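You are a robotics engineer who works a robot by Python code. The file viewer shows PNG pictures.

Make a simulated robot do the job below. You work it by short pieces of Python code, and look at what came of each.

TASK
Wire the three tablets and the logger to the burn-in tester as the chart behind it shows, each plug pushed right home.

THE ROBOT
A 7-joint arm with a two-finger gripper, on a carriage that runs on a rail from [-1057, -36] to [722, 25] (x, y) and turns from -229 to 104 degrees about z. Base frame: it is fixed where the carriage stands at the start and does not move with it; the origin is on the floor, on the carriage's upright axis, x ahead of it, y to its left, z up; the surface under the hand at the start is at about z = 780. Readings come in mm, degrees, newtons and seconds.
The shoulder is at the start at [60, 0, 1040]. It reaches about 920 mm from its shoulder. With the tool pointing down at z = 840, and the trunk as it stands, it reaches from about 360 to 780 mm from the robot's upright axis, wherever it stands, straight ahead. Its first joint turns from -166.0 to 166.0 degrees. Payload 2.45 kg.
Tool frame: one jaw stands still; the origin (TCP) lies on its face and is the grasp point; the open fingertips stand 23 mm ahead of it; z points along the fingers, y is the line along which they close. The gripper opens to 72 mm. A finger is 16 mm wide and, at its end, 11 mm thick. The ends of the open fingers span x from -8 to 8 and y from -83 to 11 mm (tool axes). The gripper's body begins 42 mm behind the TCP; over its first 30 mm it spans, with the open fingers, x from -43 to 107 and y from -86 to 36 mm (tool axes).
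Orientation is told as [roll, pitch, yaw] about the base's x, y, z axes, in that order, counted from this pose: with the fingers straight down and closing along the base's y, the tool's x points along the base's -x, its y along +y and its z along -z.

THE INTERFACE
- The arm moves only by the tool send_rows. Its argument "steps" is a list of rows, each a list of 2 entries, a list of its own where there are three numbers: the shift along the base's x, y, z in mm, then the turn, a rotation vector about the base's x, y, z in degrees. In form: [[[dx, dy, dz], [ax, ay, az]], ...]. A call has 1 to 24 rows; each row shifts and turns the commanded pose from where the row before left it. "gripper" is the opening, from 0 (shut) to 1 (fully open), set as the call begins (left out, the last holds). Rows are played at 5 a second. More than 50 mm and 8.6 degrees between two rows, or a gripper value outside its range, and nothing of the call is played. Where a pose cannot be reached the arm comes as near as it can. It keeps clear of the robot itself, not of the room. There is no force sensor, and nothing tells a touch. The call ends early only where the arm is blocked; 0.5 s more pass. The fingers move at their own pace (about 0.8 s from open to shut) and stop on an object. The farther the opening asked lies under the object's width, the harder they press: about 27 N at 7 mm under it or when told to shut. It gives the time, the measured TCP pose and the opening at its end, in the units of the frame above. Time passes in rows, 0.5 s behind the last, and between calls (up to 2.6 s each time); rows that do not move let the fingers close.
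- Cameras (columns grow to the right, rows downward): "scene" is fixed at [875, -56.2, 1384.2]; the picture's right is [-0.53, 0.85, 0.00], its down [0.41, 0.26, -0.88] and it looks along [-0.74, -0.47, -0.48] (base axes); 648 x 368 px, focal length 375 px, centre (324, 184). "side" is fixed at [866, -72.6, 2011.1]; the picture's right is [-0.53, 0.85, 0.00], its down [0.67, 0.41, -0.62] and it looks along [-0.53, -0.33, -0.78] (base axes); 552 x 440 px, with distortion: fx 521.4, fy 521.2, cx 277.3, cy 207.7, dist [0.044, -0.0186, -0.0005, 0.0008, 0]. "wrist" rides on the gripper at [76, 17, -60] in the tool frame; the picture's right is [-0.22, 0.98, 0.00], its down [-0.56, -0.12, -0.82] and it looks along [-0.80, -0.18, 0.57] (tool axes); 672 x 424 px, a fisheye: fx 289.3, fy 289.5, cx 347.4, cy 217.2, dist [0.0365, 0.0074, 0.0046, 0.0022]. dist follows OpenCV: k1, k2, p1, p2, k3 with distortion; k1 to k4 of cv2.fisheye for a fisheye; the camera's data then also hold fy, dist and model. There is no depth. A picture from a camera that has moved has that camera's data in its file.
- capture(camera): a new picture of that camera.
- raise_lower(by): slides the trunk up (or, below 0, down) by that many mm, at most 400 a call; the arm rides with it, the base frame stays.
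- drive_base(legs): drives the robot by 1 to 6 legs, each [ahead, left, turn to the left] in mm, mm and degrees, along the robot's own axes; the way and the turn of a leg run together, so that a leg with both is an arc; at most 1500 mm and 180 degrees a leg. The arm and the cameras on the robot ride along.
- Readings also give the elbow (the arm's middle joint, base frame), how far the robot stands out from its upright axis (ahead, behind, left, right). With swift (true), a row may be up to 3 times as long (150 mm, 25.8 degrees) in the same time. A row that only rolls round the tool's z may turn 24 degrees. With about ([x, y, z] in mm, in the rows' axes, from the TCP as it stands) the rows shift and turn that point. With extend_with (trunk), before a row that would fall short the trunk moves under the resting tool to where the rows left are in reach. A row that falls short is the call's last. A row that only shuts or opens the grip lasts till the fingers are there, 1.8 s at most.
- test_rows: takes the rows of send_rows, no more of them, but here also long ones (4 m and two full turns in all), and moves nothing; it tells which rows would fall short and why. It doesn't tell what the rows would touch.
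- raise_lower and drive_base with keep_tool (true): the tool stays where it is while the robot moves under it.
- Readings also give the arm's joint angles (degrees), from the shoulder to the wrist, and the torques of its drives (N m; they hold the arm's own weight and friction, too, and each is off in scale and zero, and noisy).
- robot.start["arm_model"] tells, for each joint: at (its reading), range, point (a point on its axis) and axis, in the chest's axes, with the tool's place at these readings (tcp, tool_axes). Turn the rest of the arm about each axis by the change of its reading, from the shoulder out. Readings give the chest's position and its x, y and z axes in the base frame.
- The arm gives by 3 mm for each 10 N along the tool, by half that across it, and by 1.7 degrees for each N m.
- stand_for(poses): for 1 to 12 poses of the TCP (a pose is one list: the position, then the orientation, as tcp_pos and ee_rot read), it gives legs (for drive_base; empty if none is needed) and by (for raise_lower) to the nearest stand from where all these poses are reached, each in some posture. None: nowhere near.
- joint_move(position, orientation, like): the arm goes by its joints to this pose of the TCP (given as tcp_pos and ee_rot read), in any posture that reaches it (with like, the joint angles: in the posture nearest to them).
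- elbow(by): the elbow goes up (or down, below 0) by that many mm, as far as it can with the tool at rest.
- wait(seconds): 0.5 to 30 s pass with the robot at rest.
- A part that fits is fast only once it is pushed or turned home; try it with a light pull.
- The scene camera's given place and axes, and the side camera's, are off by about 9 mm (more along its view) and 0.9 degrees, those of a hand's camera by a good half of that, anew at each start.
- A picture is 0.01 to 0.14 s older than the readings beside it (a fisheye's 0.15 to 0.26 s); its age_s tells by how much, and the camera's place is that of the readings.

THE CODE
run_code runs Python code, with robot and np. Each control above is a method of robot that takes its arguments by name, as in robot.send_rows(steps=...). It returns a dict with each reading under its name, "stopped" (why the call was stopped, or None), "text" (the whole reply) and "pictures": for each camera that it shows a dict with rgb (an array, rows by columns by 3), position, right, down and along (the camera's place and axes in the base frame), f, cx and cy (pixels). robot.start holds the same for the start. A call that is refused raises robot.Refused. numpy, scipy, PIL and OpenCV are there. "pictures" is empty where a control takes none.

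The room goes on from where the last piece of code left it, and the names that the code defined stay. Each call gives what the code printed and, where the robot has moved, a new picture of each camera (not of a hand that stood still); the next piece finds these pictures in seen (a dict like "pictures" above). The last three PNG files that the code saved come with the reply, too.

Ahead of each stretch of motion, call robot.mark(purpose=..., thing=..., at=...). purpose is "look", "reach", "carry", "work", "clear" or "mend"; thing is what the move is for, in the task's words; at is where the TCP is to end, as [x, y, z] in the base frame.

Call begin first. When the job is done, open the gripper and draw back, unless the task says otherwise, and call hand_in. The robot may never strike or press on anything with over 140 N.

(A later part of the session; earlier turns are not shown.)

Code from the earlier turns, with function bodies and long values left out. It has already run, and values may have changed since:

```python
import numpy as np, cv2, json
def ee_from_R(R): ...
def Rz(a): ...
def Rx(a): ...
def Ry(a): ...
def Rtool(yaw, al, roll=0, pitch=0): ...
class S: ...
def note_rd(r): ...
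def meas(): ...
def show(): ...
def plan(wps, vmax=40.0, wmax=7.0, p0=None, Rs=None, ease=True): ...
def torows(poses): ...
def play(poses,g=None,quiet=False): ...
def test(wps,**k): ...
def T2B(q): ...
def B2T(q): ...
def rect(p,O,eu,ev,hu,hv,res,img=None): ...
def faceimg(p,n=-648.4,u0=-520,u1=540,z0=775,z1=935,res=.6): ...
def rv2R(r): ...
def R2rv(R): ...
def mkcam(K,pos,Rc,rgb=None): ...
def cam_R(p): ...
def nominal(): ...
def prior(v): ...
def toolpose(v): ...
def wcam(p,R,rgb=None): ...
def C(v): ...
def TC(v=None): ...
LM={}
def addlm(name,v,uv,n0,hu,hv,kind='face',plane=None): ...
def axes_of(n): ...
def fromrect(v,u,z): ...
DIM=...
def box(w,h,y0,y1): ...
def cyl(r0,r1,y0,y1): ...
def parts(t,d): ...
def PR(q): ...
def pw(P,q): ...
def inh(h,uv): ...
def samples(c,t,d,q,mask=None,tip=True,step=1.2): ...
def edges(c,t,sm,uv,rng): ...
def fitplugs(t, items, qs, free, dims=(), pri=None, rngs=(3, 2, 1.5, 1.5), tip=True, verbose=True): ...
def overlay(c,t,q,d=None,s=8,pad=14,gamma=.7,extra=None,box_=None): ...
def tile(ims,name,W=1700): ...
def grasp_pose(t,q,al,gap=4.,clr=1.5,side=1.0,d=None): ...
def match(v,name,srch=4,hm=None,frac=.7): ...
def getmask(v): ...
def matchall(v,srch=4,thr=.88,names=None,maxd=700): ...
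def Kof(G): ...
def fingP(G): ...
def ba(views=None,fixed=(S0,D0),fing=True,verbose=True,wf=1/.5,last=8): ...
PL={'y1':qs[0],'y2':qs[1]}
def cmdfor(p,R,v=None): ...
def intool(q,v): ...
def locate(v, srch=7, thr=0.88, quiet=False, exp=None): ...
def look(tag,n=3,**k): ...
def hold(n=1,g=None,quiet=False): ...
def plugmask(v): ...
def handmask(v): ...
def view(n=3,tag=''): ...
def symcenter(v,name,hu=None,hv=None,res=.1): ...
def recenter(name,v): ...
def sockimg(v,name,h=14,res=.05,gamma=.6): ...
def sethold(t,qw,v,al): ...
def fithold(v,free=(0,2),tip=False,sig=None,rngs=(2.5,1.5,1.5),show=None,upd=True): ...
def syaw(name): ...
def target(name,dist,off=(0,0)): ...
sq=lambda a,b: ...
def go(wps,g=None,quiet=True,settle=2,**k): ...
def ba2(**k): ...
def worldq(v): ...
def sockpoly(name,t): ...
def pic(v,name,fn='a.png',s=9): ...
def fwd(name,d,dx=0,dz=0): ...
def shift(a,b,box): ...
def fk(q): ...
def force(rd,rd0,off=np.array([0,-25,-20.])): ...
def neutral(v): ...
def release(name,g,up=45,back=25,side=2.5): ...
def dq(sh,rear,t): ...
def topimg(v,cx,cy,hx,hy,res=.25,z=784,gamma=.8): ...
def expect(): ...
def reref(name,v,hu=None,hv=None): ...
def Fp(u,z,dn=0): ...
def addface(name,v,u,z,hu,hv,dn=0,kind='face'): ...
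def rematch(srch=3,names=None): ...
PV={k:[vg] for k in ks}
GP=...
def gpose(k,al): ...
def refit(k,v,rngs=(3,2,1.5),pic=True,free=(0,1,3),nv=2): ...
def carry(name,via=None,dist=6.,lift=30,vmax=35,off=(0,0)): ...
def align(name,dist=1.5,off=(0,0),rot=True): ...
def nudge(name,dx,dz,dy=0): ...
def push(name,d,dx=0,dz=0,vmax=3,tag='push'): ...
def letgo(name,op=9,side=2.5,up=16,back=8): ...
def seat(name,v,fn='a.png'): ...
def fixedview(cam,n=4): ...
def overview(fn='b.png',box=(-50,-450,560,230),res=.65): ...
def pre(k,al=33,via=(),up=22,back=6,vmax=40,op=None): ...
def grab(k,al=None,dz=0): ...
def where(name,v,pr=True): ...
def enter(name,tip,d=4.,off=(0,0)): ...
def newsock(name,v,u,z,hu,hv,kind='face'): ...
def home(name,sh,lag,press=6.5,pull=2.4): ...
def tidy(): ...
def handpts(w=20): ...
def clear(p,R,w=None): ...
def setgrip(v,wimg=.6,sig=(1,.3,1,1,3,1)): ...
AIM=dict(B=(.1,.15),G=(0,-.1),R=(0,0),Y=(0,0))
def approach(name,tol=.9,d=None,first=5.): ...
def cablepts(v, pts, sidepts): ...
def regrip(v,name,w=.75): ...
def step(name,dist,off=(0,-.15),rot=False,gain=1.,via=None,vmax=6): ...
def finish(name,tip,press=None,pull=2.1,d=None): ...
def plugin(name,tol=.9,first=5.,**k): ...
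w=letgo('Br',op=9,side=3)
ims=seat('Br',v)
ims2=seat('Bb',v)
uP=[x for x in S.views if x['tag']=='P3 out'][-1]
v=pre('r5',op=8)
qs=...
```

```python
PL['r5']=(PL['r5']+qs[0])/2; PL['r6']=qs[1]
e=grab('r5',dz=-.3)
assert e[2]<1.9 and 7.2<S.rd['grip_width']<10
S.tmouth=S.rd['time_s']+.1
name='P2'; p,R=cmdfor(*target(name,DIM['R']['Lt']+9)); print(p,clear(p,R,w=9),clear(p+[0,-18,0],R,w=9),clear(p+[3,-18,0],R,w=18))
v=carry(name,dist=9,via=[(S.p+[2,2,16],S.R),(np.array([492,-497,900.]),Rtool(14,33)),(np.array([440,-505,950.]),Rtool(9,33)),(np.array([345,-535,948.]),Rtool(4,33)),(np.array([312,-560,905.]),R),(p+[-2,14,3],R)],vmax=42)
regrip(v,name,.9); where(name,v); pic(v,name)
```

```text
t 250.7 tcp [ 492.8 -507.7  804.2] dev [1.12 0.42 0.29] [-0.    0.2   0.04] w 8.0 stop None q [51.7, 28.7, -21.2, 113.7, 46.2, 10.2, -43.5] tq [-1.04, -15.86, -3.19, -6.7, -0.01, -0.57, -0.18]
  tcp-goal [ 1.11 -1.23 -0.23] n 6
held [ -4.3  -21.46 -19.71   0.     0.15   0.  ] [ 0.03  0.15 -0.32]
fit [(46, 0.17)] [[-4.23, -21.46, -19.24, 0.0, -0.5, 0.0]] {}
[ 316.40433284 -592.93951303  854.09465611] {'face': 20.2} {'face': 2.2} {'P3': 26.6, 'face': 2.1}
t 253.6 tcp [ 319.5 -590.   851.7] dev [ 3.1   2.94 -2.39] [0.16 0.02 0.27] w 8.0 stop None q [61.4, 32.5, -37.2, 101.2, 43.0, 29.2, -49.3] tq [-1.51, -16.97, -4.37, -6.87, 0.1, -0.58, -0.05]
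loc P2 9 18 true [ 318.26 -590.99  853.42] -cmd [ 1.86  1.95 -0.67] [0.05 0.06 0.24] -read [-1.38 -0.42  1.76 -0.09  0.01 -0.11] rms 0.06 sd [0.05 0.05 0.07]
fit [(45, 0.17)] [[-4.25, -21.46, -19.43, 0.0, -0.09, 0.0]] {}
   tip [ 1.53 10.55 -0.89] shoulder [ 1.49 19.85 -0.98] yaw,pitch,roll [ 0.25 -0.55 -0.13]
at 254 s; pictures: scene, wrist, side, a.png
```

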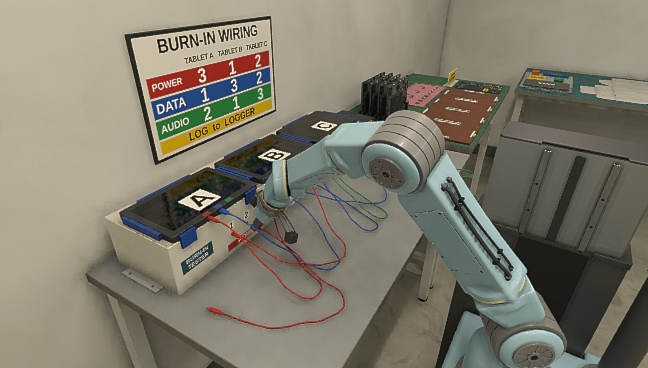

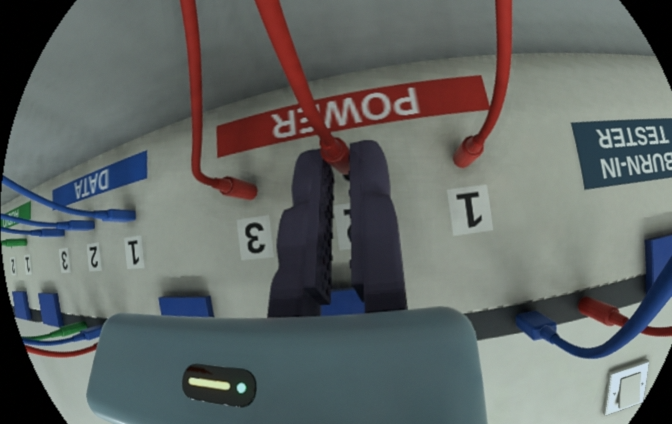

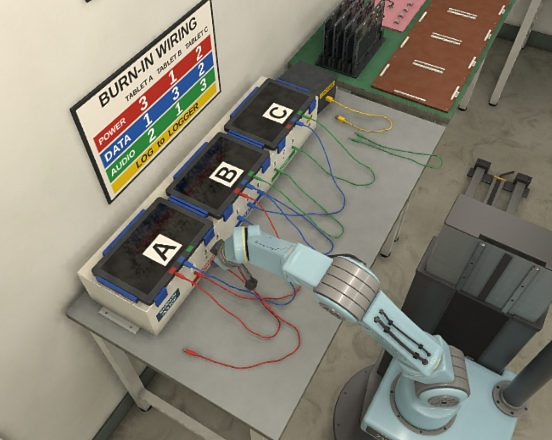

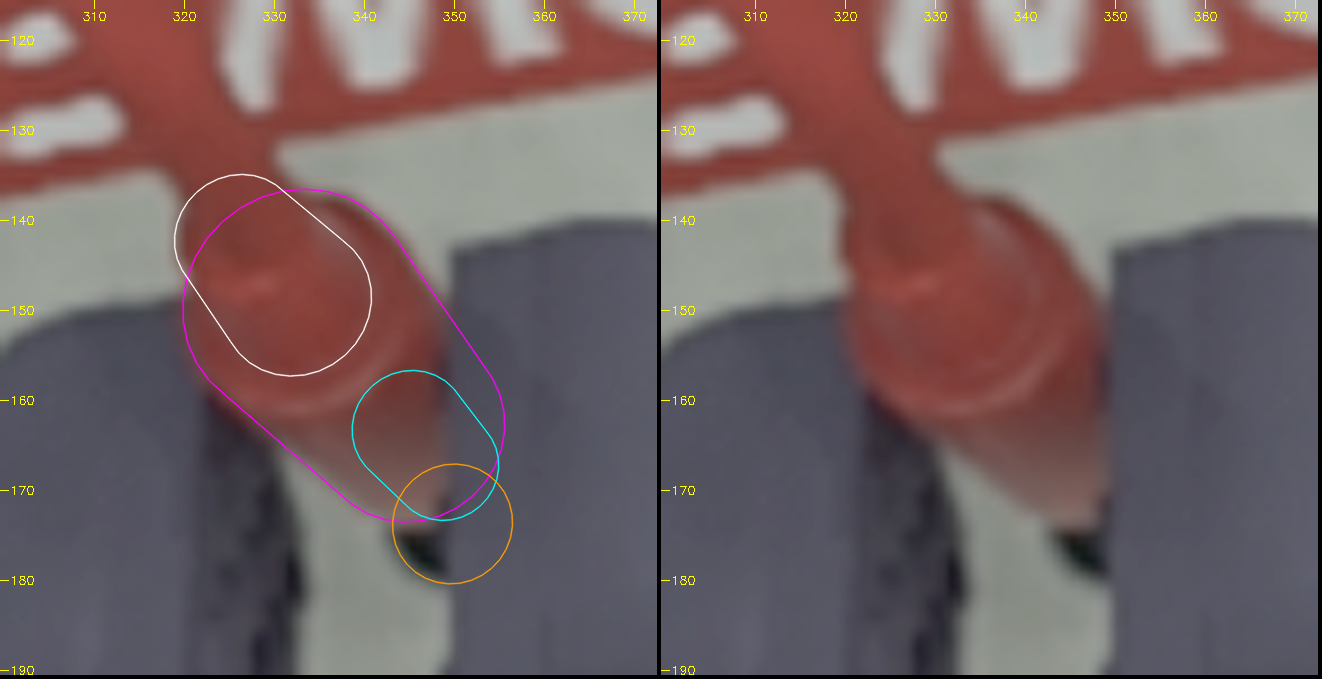

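```python
ok=plugin('P2'); print(ok)
```

```text
step 5.0 bias [ 1.56  1.1  -0.58] n 17
fit [(45, 0.16)] [[-4.24, -21.46, -19.47, 0.0, 0.06, 0.0]] {}
   tip [-0.49  4.15  0.14] shoulder [-0.45 13.45  0.14] yaw,pitch,roll [-0.23 -0.03  0.12]
step 1.8 bias [ 0.55  1.39 -1.5 ] n 17
fit [(45, 0.12)] [[-4.23, -21.46, -19.48, 0.0, 0.11, 0.0]] {}
   tip [-0.99  2.13 -0.94] shoulder [-0.95 11.43 -0.93] yaw,pitch,roll [-0.24  0.05  0.11]
step 1.0 bias [ 0.62  0.8  -1.39] n 16
fit [(45, 0.15)] [[-4.24, -21.46, -19.54, 0.0, 0.27, 0.0]] {}
   tip [0.04 0.4  0.06] shoulder [0.08 9.7  0.08] yaw,pitch,roll [-0.23  0.16  0.12]
in lag [0.02 1.33 0.36] F [-1.8 -6.1 -0.5]
   tip [ 0.14 -3.01  0.11] shoulder [0.16 6.28 0.22] yaw,pitch,roll [-0.14  0.62 -0.08]
fit [(44, 0.12)] [[-4.19, -21.46, -19.56, 0.0, 0.36, 0.0]] {}
home lag [-0.02  7.41  0.82] F [ -2.4 -23.1   2. ] w 8.0
   tip [-0.14 -9.57 -0.  ] shoulder [-0.09 -0.27  0.24] yaw,pitch,roll [-0.36  1.48 -0.16]
   tab res {}
fit [(46, 0.13)] [[-4.33, -21.46, -19.35, 0.0, -0.3, 0.0]] {}
pull lag [-0.12 -1.62  0.31] F [-1.   3.9  3. ] w 8.0
   tip [-0.13 -9.52  0.13] shoulder [-0.12 -0.22  0.18] yaw,pitch,roll [-0.07  0.31 -0.03]
HOLDS
True
at 261 s; pictures: scene, wrist, side, a.png
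```

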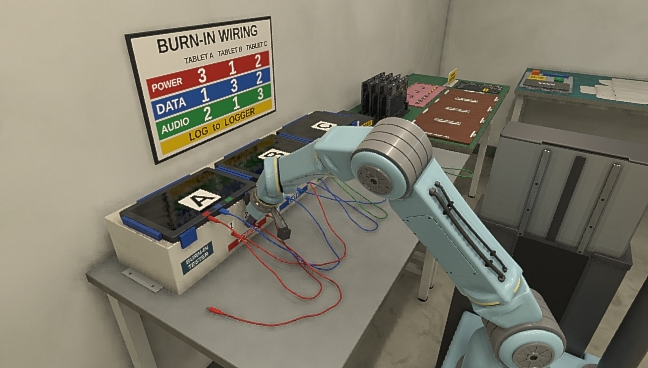

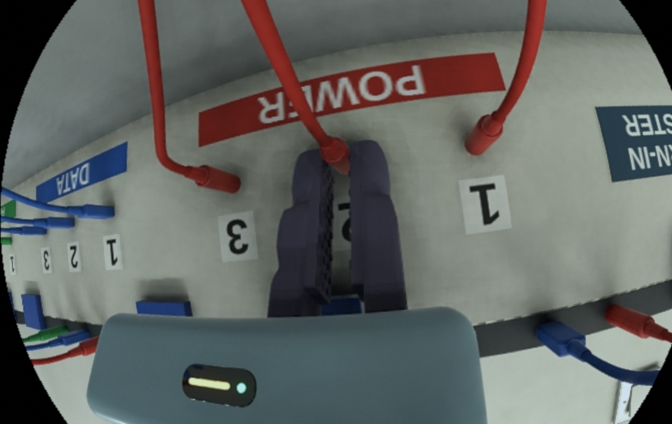

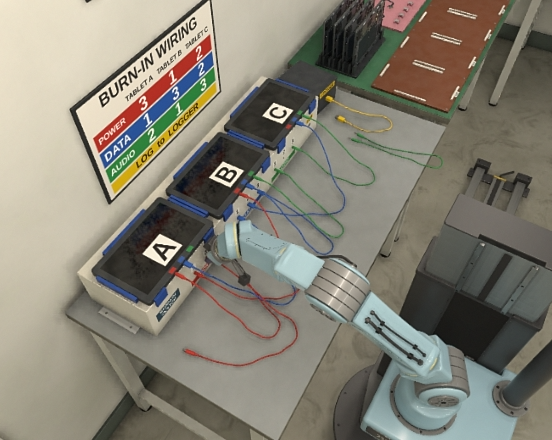

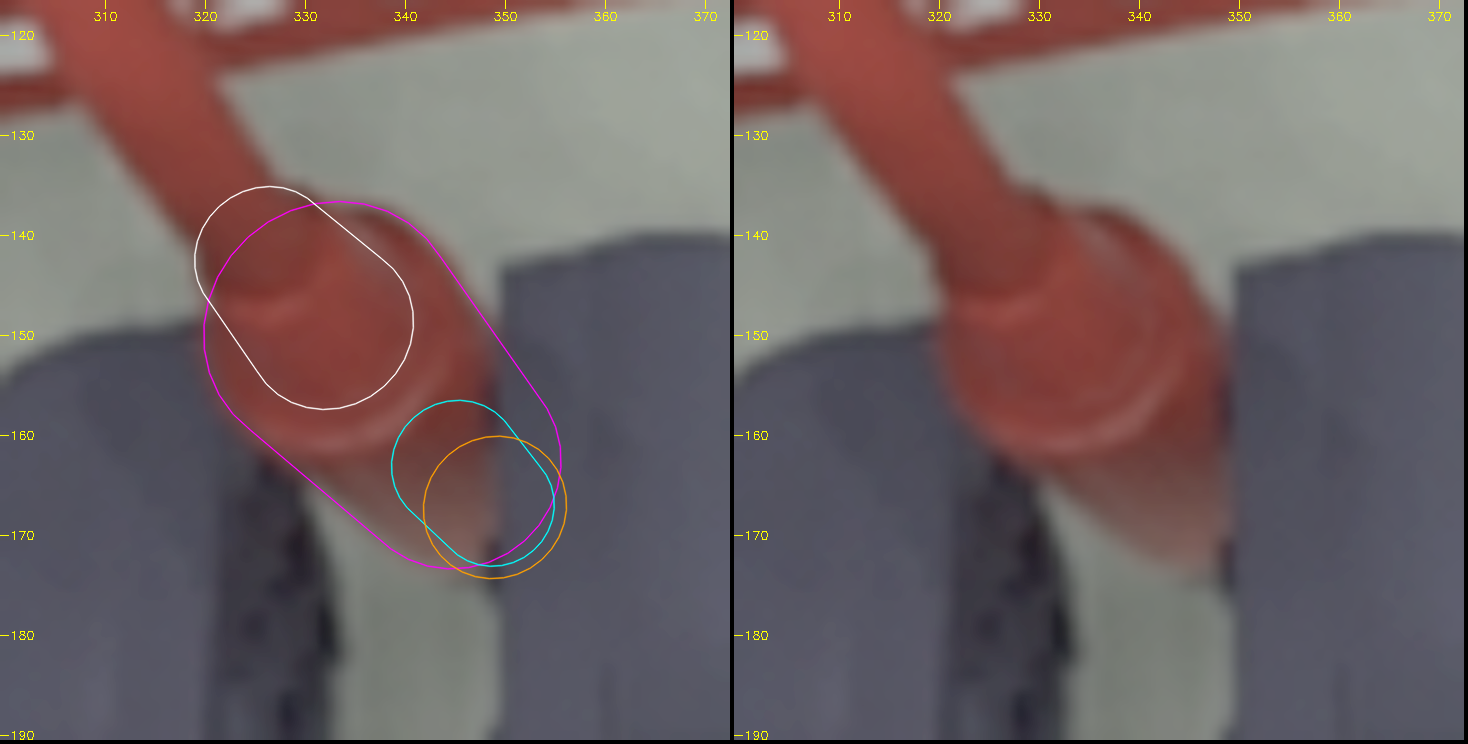

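```python
w=letgo('P2',op=9,side=3)
go(w+[(np.array([305,-575,905.]),Rtool(2,31)),(np.array([262,-545,972.]),Rtool(2,20))],vmax=38,settle=3); v=look('P2 out'); ims=seat('P2',v); ims2=seat('P3',v); ims3=seat('P1',v); tile(list(ims)+list(ims2),'a.png')
overview(box=(-250,-470,330,220),res=0.55)
```

```text
loc P2 out 31 true [ 260.53 -543.67  972.65] -cmd [-1.47  1.33  0.65] [0.46 0.04 0.09] -read [-0.19  0.02  0.64  0.16  0.04 -0.04] rms 0.14 sd [0.06 0.12 0.1 ]
seat P2 [-0.14 -0.14  0.  ] yaw 1.1 n [55]
seat P3 [0.2  0.08 0.  ] yaw -1.0 n [56]
seat P1 [ 0.08 -0.15  0.  ] yaw 0.4 n [58]
at 263 s; pictures: scene, wrist, side, a.png, b.png
```

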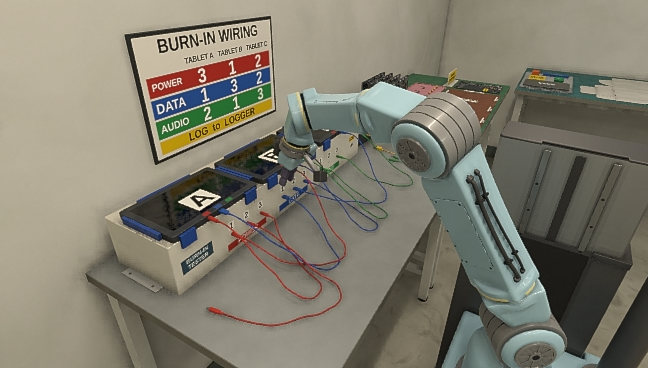

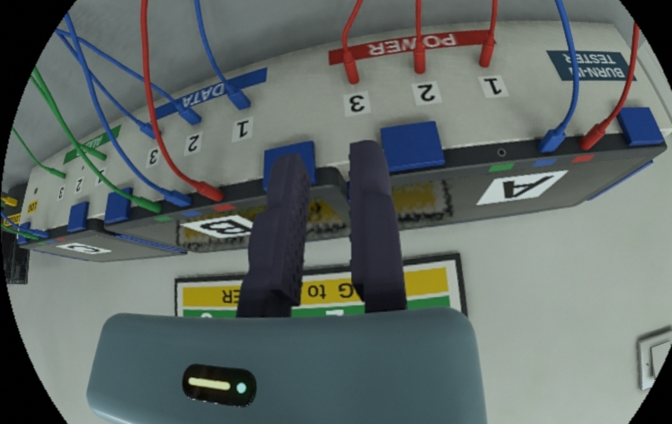

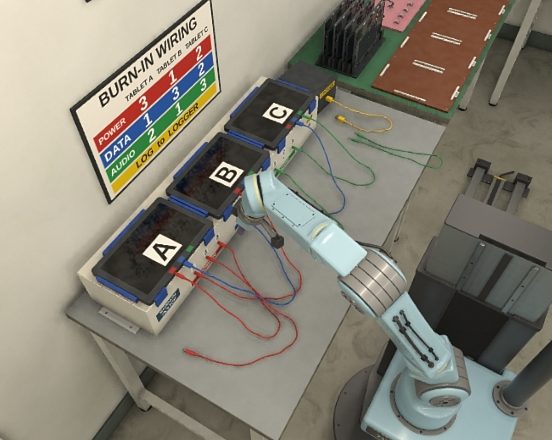

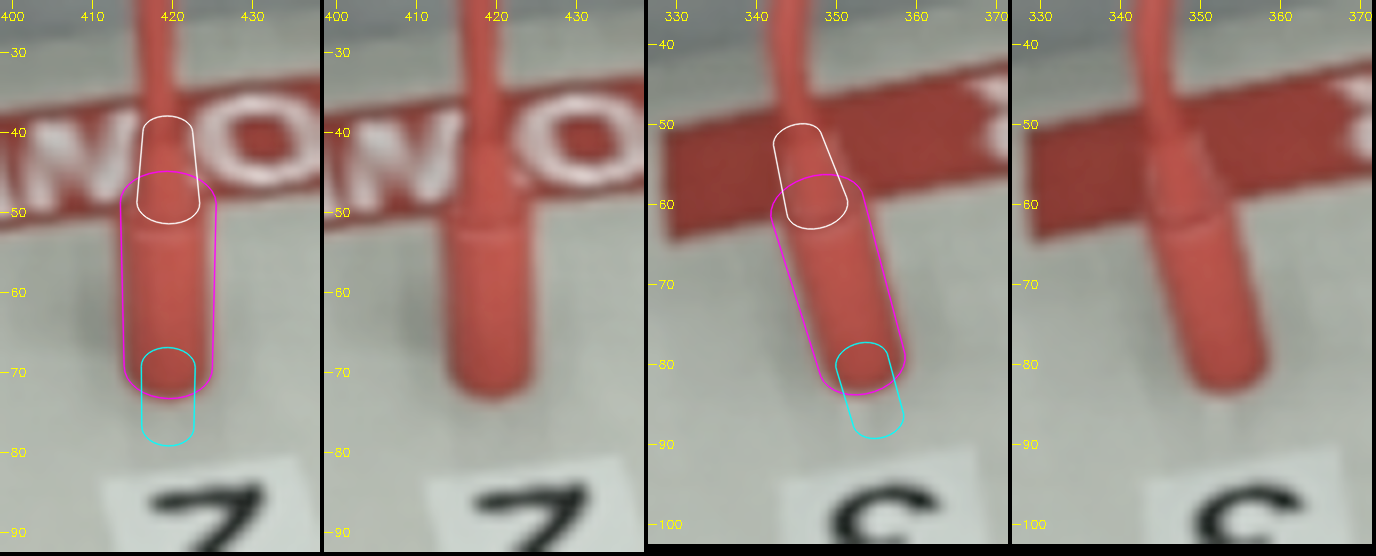

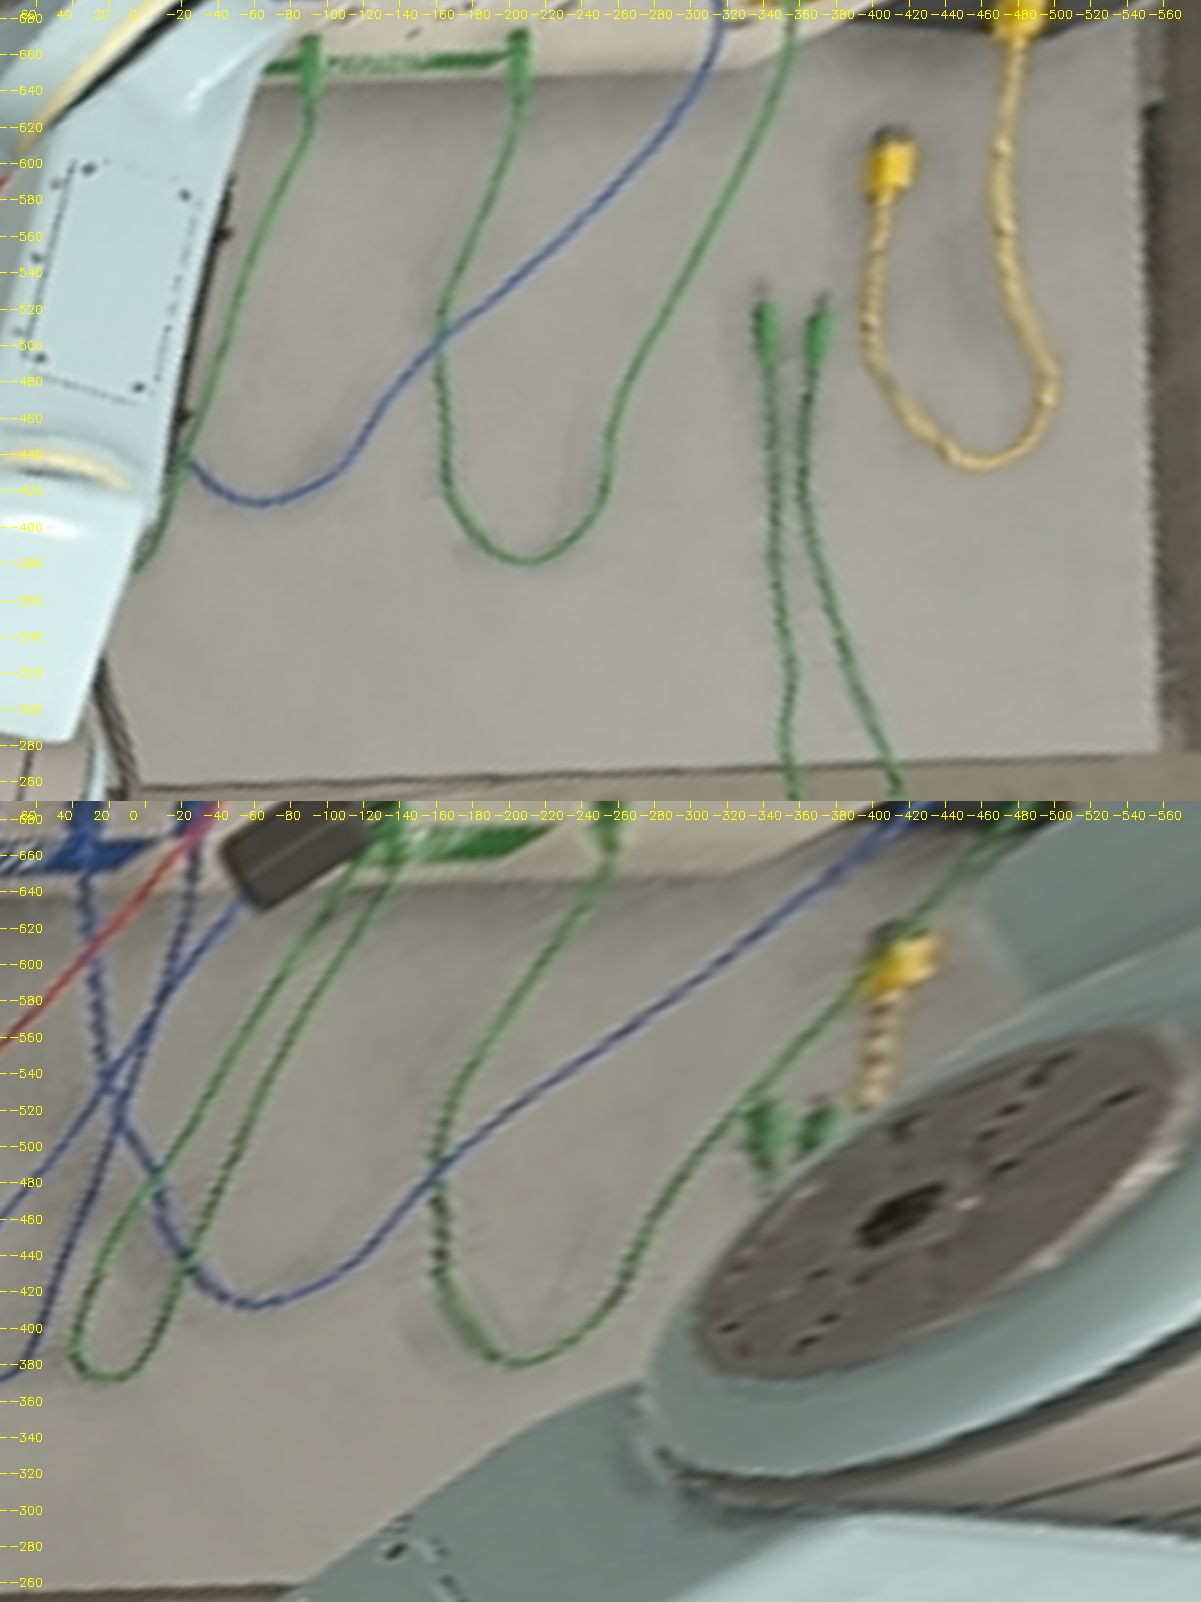

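```python
S.thing='green audio plug for AUDIO 2'
PL['g5']=dq(np.array([-337.,-520]),(-340,-497),'G'); PL['g6']=dq(np.array([-369.,-515]),(-366,-492),'G'); PV['g5']=[]; PV['g6']=[]
robot.mark(purpose='reach',thing=S.thing,at=[-334,-497,805])
r=robot.drive_base(legs=[[-490,-17,0]]); note_rd(r); S.p,S.R=meas(); print(r['stopped'],r['tcp_pos'],r.get('robot x, y, heading'))
go([(np.array([-300,-500,945.]),Rtool(3,20)),(np.array([-338,-455,878.]),Rtool(4,20))],g=14/72,vmax=45,settle=3); show()
v=look('g5 look'); refit('g5',v,nv=1,pic=False); refit('g6',v,nv=1,pic=False)
tile([overlay(C(v),'G',PL[k],s=8,pad=12)[0] for k in ['g5','g6']],'a.png')
```

```text
None [-234.4, -559.6, 971.5] [-259.6, -9.2, 0.0]
t 268.7 tcp [-336.2 -456.4  879.7] dev [ 1.8 -1.4  1.7] [-0.1  -0.01  0.2 ] w 14.2 stop None q [71.7, 18.5, -46.7, 115.3, 25.6, 46.2, -68.0] tq [-1.76, -10.82, -3.22, -7.77, 0.03, -0.45, -0.01]
loc g5 look 18 true [-335.48 -456.36  880.49] -cmd [ 2.52 -1.36  2.49] [ 0.09 -0.11 -0.21] -read [ 1.17 -0.09  0.58  0.06 -0.05 -0.46] rms 0.02 sd [0.16 0.27 0.15]
fit [(61, 0.16)] [[-339.23, -523.71, 784.3, 5.33, 0.0, 0.0]] {}
  moved [-2.23 -3.71  0.   -2.1   0.    0.  ]
fit [(62, 0.16)] [[-370.67, -518.31, 784.3, -7.4, 0.0, 0.0]] {}
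  moved [-1.67 -3.31  0.    0.04  0.    0.  ]
at 269 s; pictures: scene, wrist, side, a.png
```

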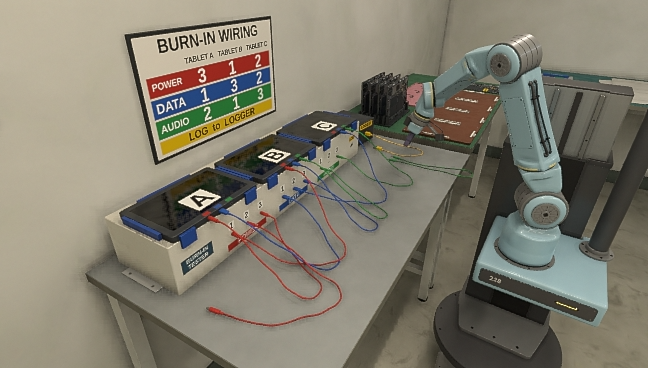

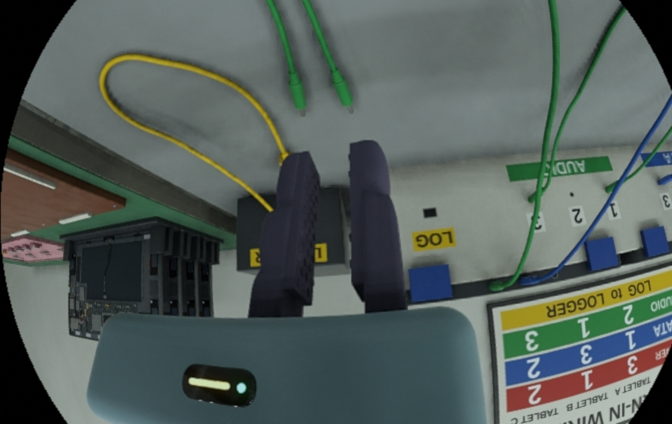

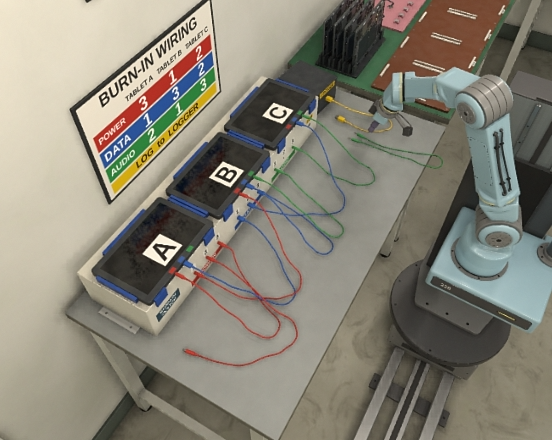

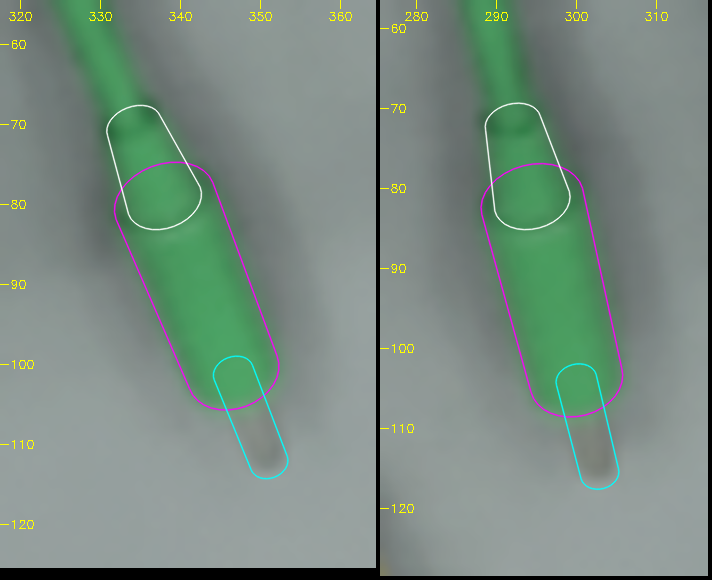

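```python
GP['G']['side']=2.0
v=pre('g5',op=6,up=18); refit('g6',v,pic=False)
qs,_=fitplugs('G',[(C(u),getmask(u),i) for u in PV['g5'] for i in (0,1)],[PL['g5'],PL['g6']],(0,1,2,3),tip=False,rngs=(3,2,1.5))
print(S.rd['grip_width'])
```

```text
loc g5 pre 16 true [-337.16 -494.51  820.24] -cmd [ 1.28 -1.32 -0.11] [ 0.19  0.21 -0.15] -read [-0.37 -1.07 -0.14  0.01 -0.   -0.11] rms 0.03 sd [0.12 0.12 0.1 ]
fit [(61, 0.22), (70, 0.2)] [[-339.24, -524.45, 784.3, 5.12, 0.0, 0.0]] {}
  moved [-0.   -0.74  0.   -0.21  0.    0.  ]
fit [(62, 0.2), (72, 0.2)] [[-370.77, -518.67, 784.3, -7.5, 0.0, 0.0]] {}
  moved [-0.1  -0.36  0.   -0.1   0.    0.  ]
fit [(62, 0.2), (63, 0.15), (71, 0.12), (72, 0.11)] [[-339.14, -523.06, 784.88, 5.29, 0.0, 0.0], [-370.55, -517.97, 784.65, -7.53, 0.0, 0.0]] {}
14.2
at 271 s; pictures: scene, wrist, side, a.png
```

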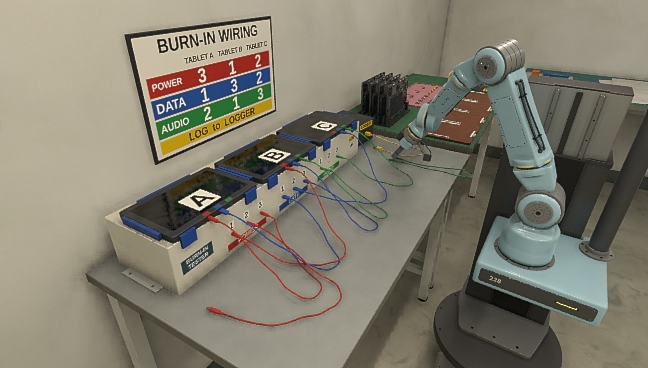

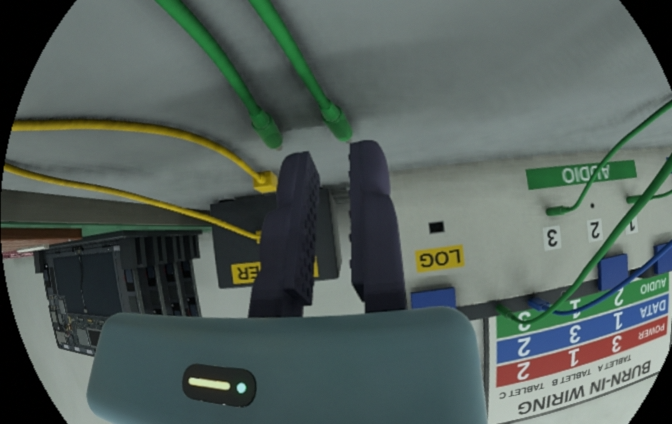

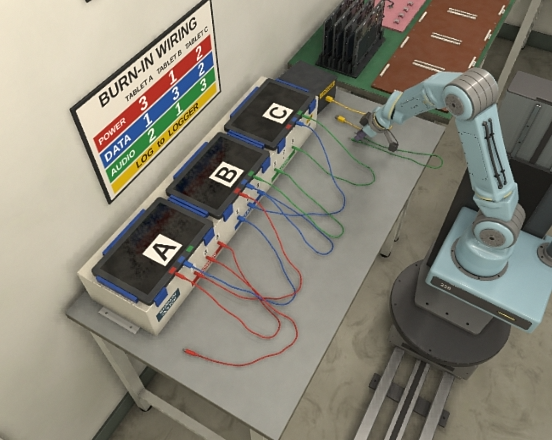

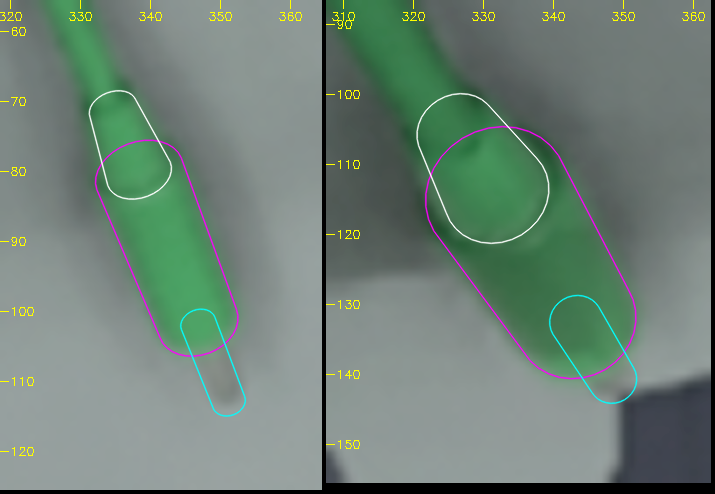

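```python
PL['g5']=np.array([-339.16,-523.3,784.75,5.25,0,0]); PL['g6']=qs[1]
e=grab('g5',dz=.2)
S.roll=0.
def target(name,dist,off=(0,0)):
    h=S.held; Rw=Rz(syaw(name)); M=Rw@rv2R(np.array([0,S.roll,0.]))@PR(h['q']).T
    return LM[name]['X']+Rw@np.array([off[0],dist,off[1]])-M@h['q'][:3], M@h['RL']
for ro in (0,8,12,16,20):
    S.roll=ro; p,R=target('A2',0); p2,_=target('A2',23); print(ro,p.round(1),R[:,2].round(2),clear(p,R,w=8),clear(p2,R,w=8),clear(p+[3,8,16],R,w=17))
```

```text
t 272.8 tcp [-336.6 -498.6  805.3] dev [-0.05  0.19 -0.31] [0.11 0.03 0.01] w 8.3 stop None q [89.8, 25.3, -25.7, 120.7, 72.4, 28.9, -105.0] tq [-1.36, -13.77, -2.32, -6.52, 0.21, 0.05, -0.09]
  tcp-goal [-0.31  0.74  0.36] n 18
held [ -3.8  -23.48 -21.07   0.    -0.05   0.  ] [-0.19 -0.05  0.17]
fit [(37, 0.2)] [[-3.46, -23.48, -20.83, 0.0, -0.62, 0.0]] {}
0 [-102.6 -623.   856.2] [ 0.02 -0.54 -0.84] {'Cg': 29.6, 'Cb': 3.3, 'face': 4.3} {'Cb': 22.6, 'face': 27.3} {'Cb': 4.9, 'face': 12.2}
8 [ -99.7 -622.9  855.5] [-0.1  -0.55 -0.83] {'Cb': 2.2, 'face': 4.3} {'Cb': 20.1, 'face': 27.3} {'Cb': 12.5, 'face': 12.2}
12 [ -98.3 -622.9  855. ] [-0.16 -0.55 -0.82] {'Cb': 7.6, 'face': 4.3} {'Cb': 21.5, 'face': 27.3} {'Cb': 18.7, 'face': 12.2}
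16 [ -96.9 -622.8  854.4] [-0.21 -0.55 -0.81] {'Cb': 13.3, 'face': 4.3} {'Cb': 24.7, 'face': 27.3} {'Cb': 25.1, 'face': 12.2}
20 [ -95.6 -622.8  853.7] [-0.27 -0.55 -0.79] {'A1': 28.7, 'Cb': 19.5, 'face': 4.3} {'Cb': 29.5, 'face': 27.3} {'face': 12.2}
at 273 s; pictures: scene, wrist, side, a.png
```

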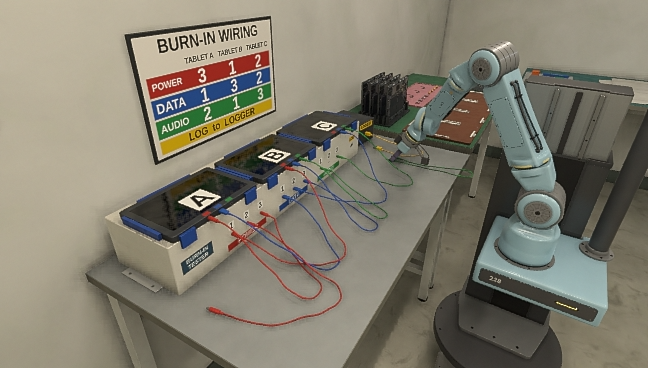

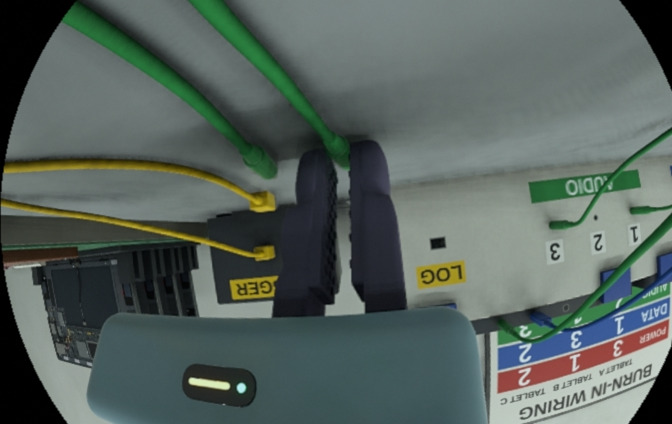

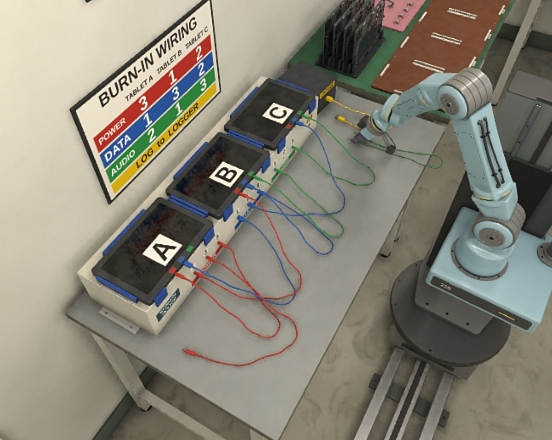

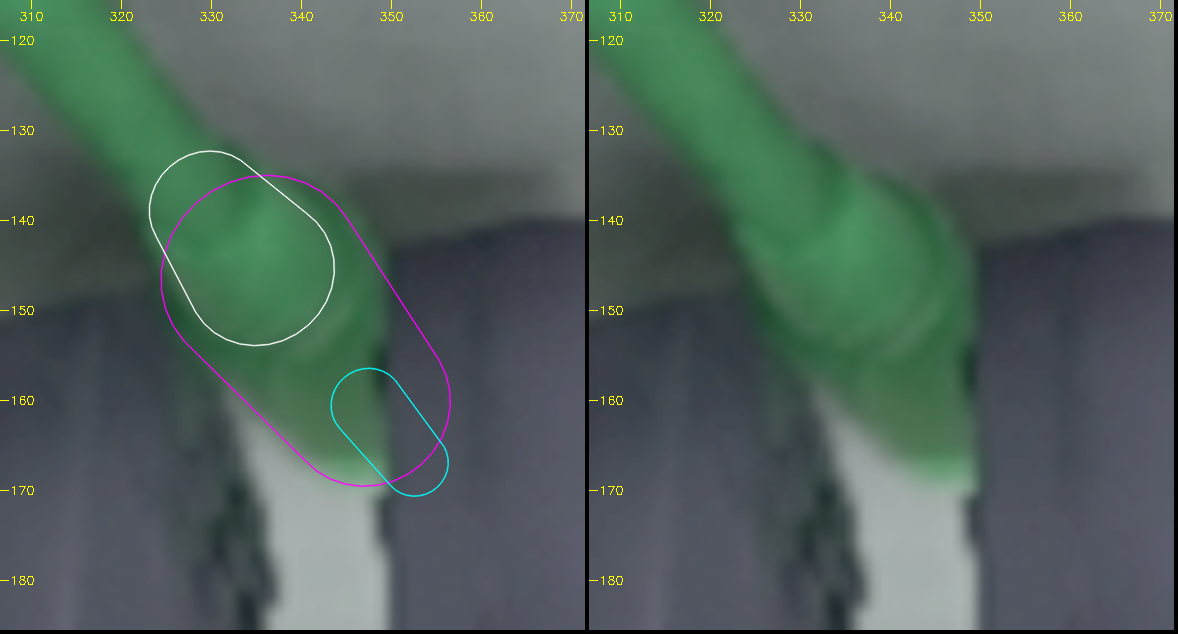

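```python
S.roll=18.; S.tmouth=S.rd['time_s']+.1
name='A2'; p,R=cmdfor(*target(name,DIM['G']['Lt']+9)); print(p)
Rm=lambda a,Ra,Rb: rv2R(a*R2rv(Rb@Ra.T))@Ra
via=[(S.p+[2,1,16],S.R),(np.array([-318,-495,905.]),S.R),(np.array([-235,-503,945.]),Rm(.3,S.R,R)),(np.array([-130,-530,940.]),Rm(.8,S.R,R)),(np.array([-93,-562,890.]),R),(p+[1,13,3],R)]
test(via+[(p,R),(p+[1,-28,0],R)],vmax=42)
prev=(S.p,S.R)
for pp,RR in via+[(p,R)]:
    for a in (.5,1): print((prev[0]*(1-a)+pp*a).round(),clear(prev[0]*(1-a)+pp*a,Rm(a,prev[1],RR),w=8))
    prev=(pp,RR)
v=carry(name,dist=9,via=via,vmax=42)
regrip(v,name,.9); where(name,v); pic(v,name)
```

```text
[ -97.93307061 -599.21278918  853.79073515]
12 every row is in reach
[-336. -498.  814.] {'face': 135.6}
[-335. -498.  822.] {'face': 136.0}
[-326. -496.  863.] {'face': 137.1}
[-318. -495.  905.] {'face': 138.3}
[-276. -499.  925.] {'face': 133.0}
[-235. -503.  945.] {'face': 132.4}
[-182. -516.  942.] {'face': 113.5}
[-130. -530.  940.] {'face': 98.1}
[-112. -546.  915.] {'face': 81.4}
[ -93. -562.  890.] {'face': 64.9}
[ -95. -574.  873.] {'face': 52.8}
[ -97. -586.  857.] {'face': 40.8}
[ -97. -593.  855.] {'face': 34.3}
[ -98. -599.  854.] {'Cb': 27.0, 'face': 27.8}
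t 275.9 tcp [ -98.2 -600.7  853.6] dev [-0.27 -1.49 -0.19] [ 0.09  0.1  -0.06] w 8.3 stop None q [39.3, 40.0, -52.0, 99.0, 15.2, 26.6, -17.1] tq [-1.45, -17.2, -6.3, -6.81, -0.24, -0.72, -0.14]
loc A2 9 16 true [ -98.45 -602.29  852.9 ] -cmd [-0.52 -3.07 -0.89] [0.02 0.04 0.07] -read [-0.65 -0.72  0.44 -0.05 -0.03  0.06] rms 0.06 sd [0.05 0.05 0.04]
fit [(38, 0.15)] [[-3.54, -23.48, -21.07, 0.0, -0.57, 0.0]] {}
   tip [-1.11  6.49 -0.73] shoulder [-1.2  20.49 -0.98] yaw,pitch,roll [ 0.37 -1.03 18.02]
at 276 s; pictures: scene, wrist, side, a.png
```

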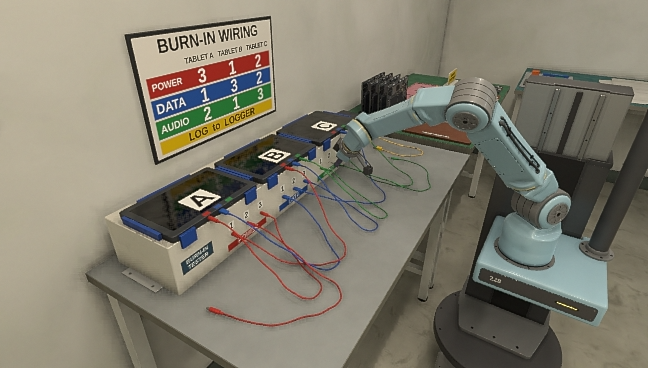

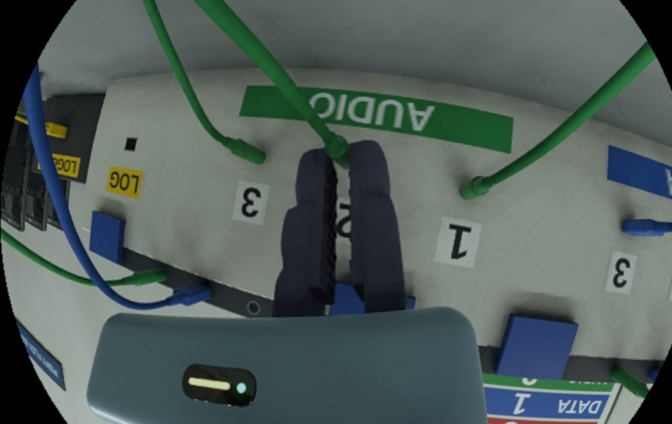

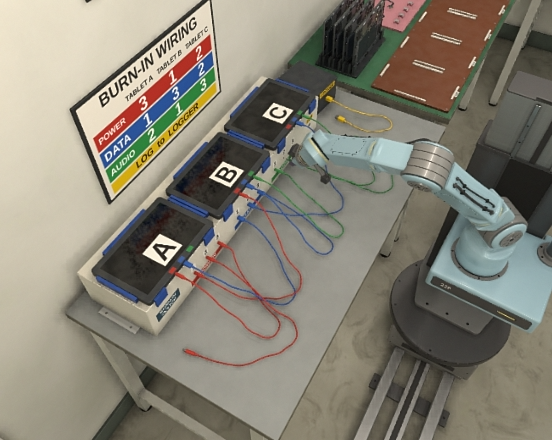

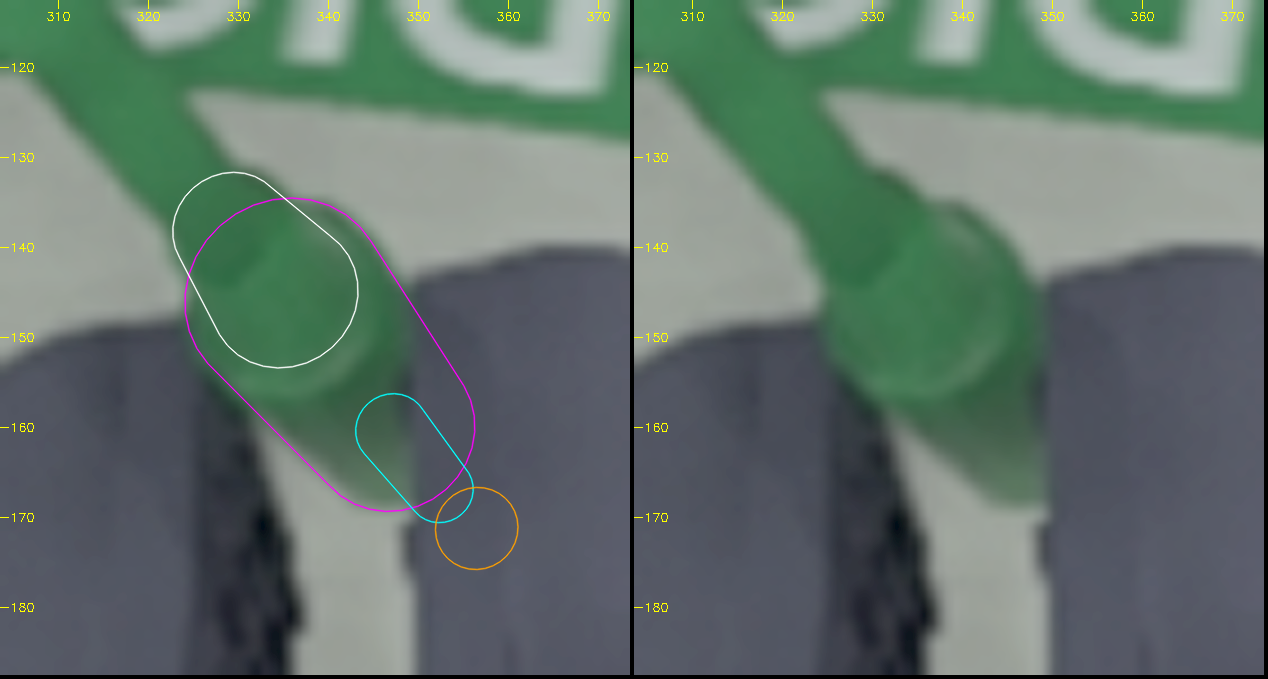

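```python
AIM['G']=(.15,.05); off=AIM['G']
tip,sh,e=step('A2',4.5,off=off,rot=True); tip,sh,e=step('A2',2.8,off=off)
if abs(tip[[0,2]]-off).max()>.8: tip,sh,e=step('A2',2.3,off=off)
pic(S.views[-1],'A2',s=10)
if abs(tip[[0,2]]-off).max()<=.8: ok=finish('A2',tip); print(ok)
```

```text
step 4.5 bias [ 0.96 -1.53  0.14] n 16
fit [(38, 0.13)] [[-3.55, -23.48, -21.18, 0.0, -0.34, 0.0]] {}
   tip [1.55 6.05 0.94] shoulder [ 1.58 20.05  0.99] yaw,pitch,roll [-0.15  0.2  18.11]
step 2.8 bias [ 0.7  -1.98  0.63] n 18
fit [(38, 0.22)] [[-3.58, -23.48, -21.21, 0.0, -0.28, 0.0]] {}
   tip [-0.18  2.37  0.48] shoulder [-0.13 16.37  0.55] yaw,pitch,roll [-0.2   0.28 18.11]
in lag [-0.23  1.8  -0.31] F [-0.3 -2.4 -0.5]
   tip [-0.15 -2.2  -0.15] shoulder [-0.1  11.8  -0.09] yaw,pitch,roll [-0.19  0.28 18.09]
fit [(38, 0.15)] [[-3.56, -23.48, -20.96, 0.0, -1.02, 0.0]] {}
home lag [-0.61  6.18  0.09] F [ -0.9 -13.7   0.3] w 8.3
   tip [ -0.53 -14.03  -0.2 ] shoulder [-0.42 -0.04  0.04] yaw,pitch,roll [-0.46  0.97 17.88]
   tab res {}
fit [(38, 0.21)] [[-3.65, -23.48, -21.13, 0.0, -0.69, 0.0]] {}
pull lag [-0.89 -1.39 -0.47] F [-1.4  9.   1.9] w 8.3
   tip [ -0.5  -13.77  -0.08] shoulder [-0.52  0.23 -0.09] yaw,pitch,roll [ 0.09 -0.03 18.03]
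HOLDS
True
at 281 s; pictures: scene, wrist, side, a.png
```

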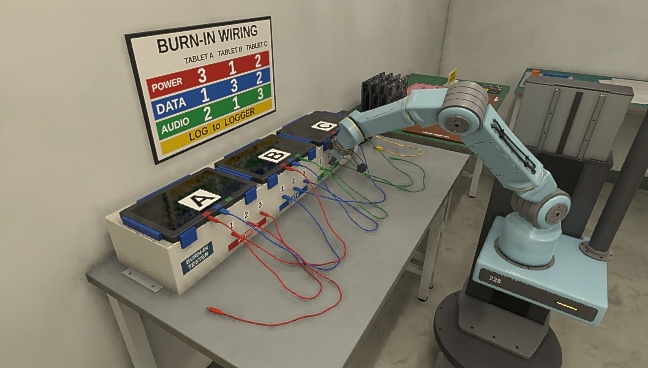

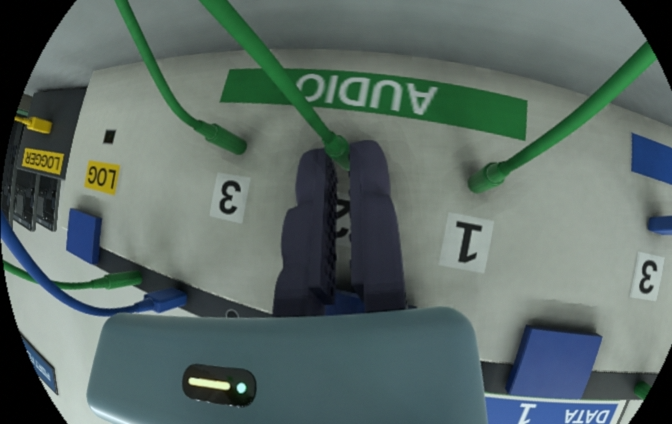

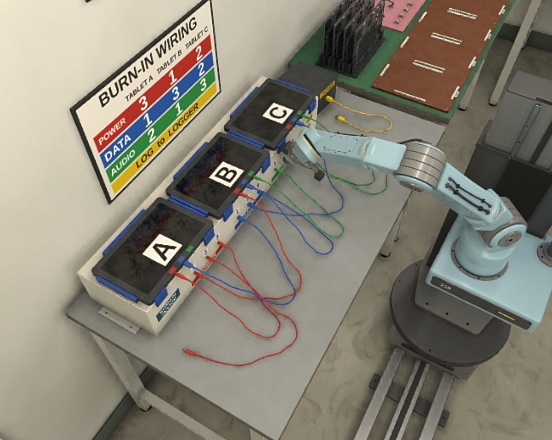

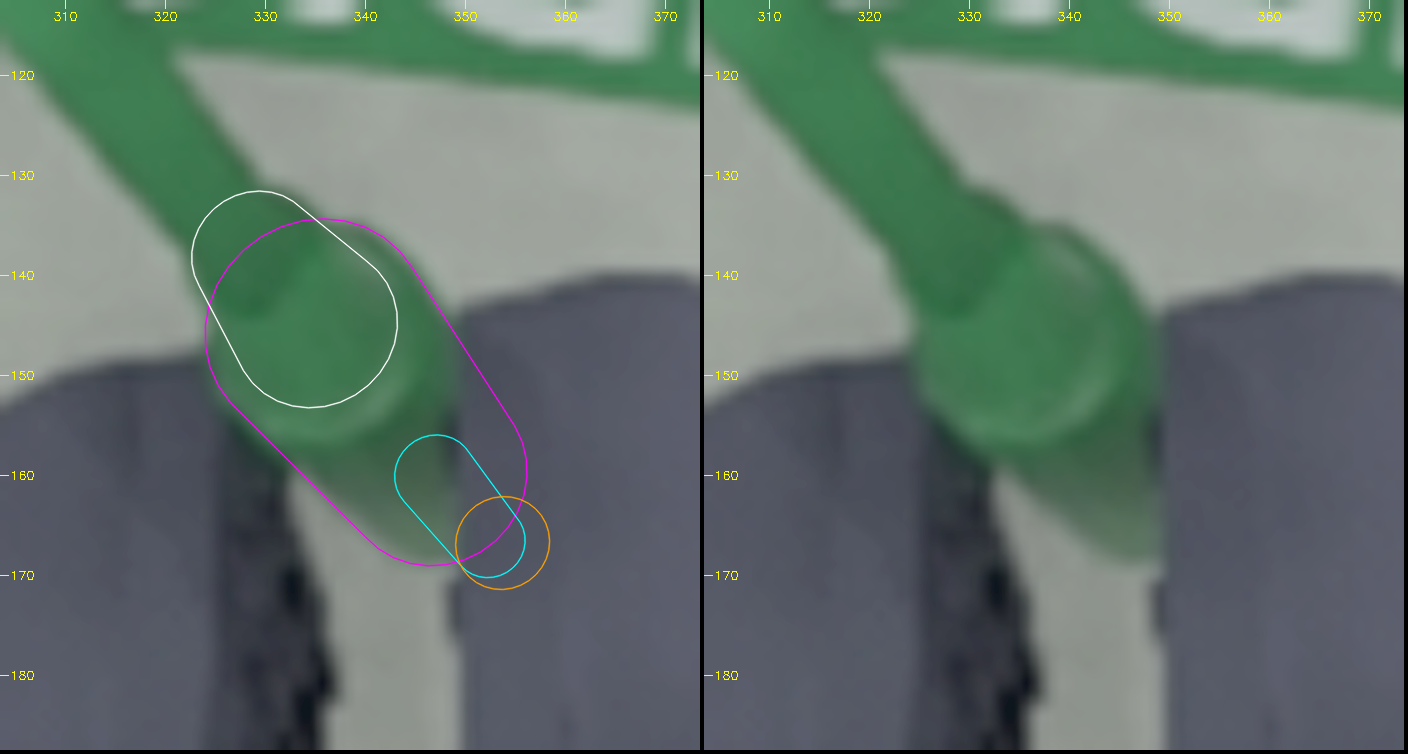

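```python
w=letgo('A2',op=9,side=3); w=[(w[0][0]+[4.5,0,-1.5],w[0][1])]; Rr=S.R.copy(); S.roll=0.; AIM['G']=(0,-.1)
R1=Rtool(2,22)
go(w+[(np.array([-82,-578,905.]),Rr),(np.array([-120,-538,952.]),Rm(.6,Rr,R1)),(np.array([-200,-520,955.]),R1)],vmax=38,settle=3); v=look('A2 out'); ims=seat('A2',v); ims2=seat('A1',v); ims3=seat('A3',v); tile(list(ims)+list(ims2),'a.png')
overview(box=(-250,-470,330,220),res=0.55)
```

```text
loc A2 out 34 true [-200.13 -519.52  955.69] -cmd [-0.13  0.48  0.69] [-0.16  0.04 -0.09] -read [ 1.1  -0.14 -0.66  0.06 -0.04  0.02] rms 0.04 sd [0.08 0.06 0.08]
seat A2 [-0.16 -0.09  0.  ] yaw 0.4 n [42]
seat A1 [ 0.13 -0.18  0.  ] yaw -0.8 n [44]
seat A3 [-0.1   0.31  0.  ] yaw 0.3 n [39]
at 284 s; pictures: scene, wrist, side, a.png, b.png
```

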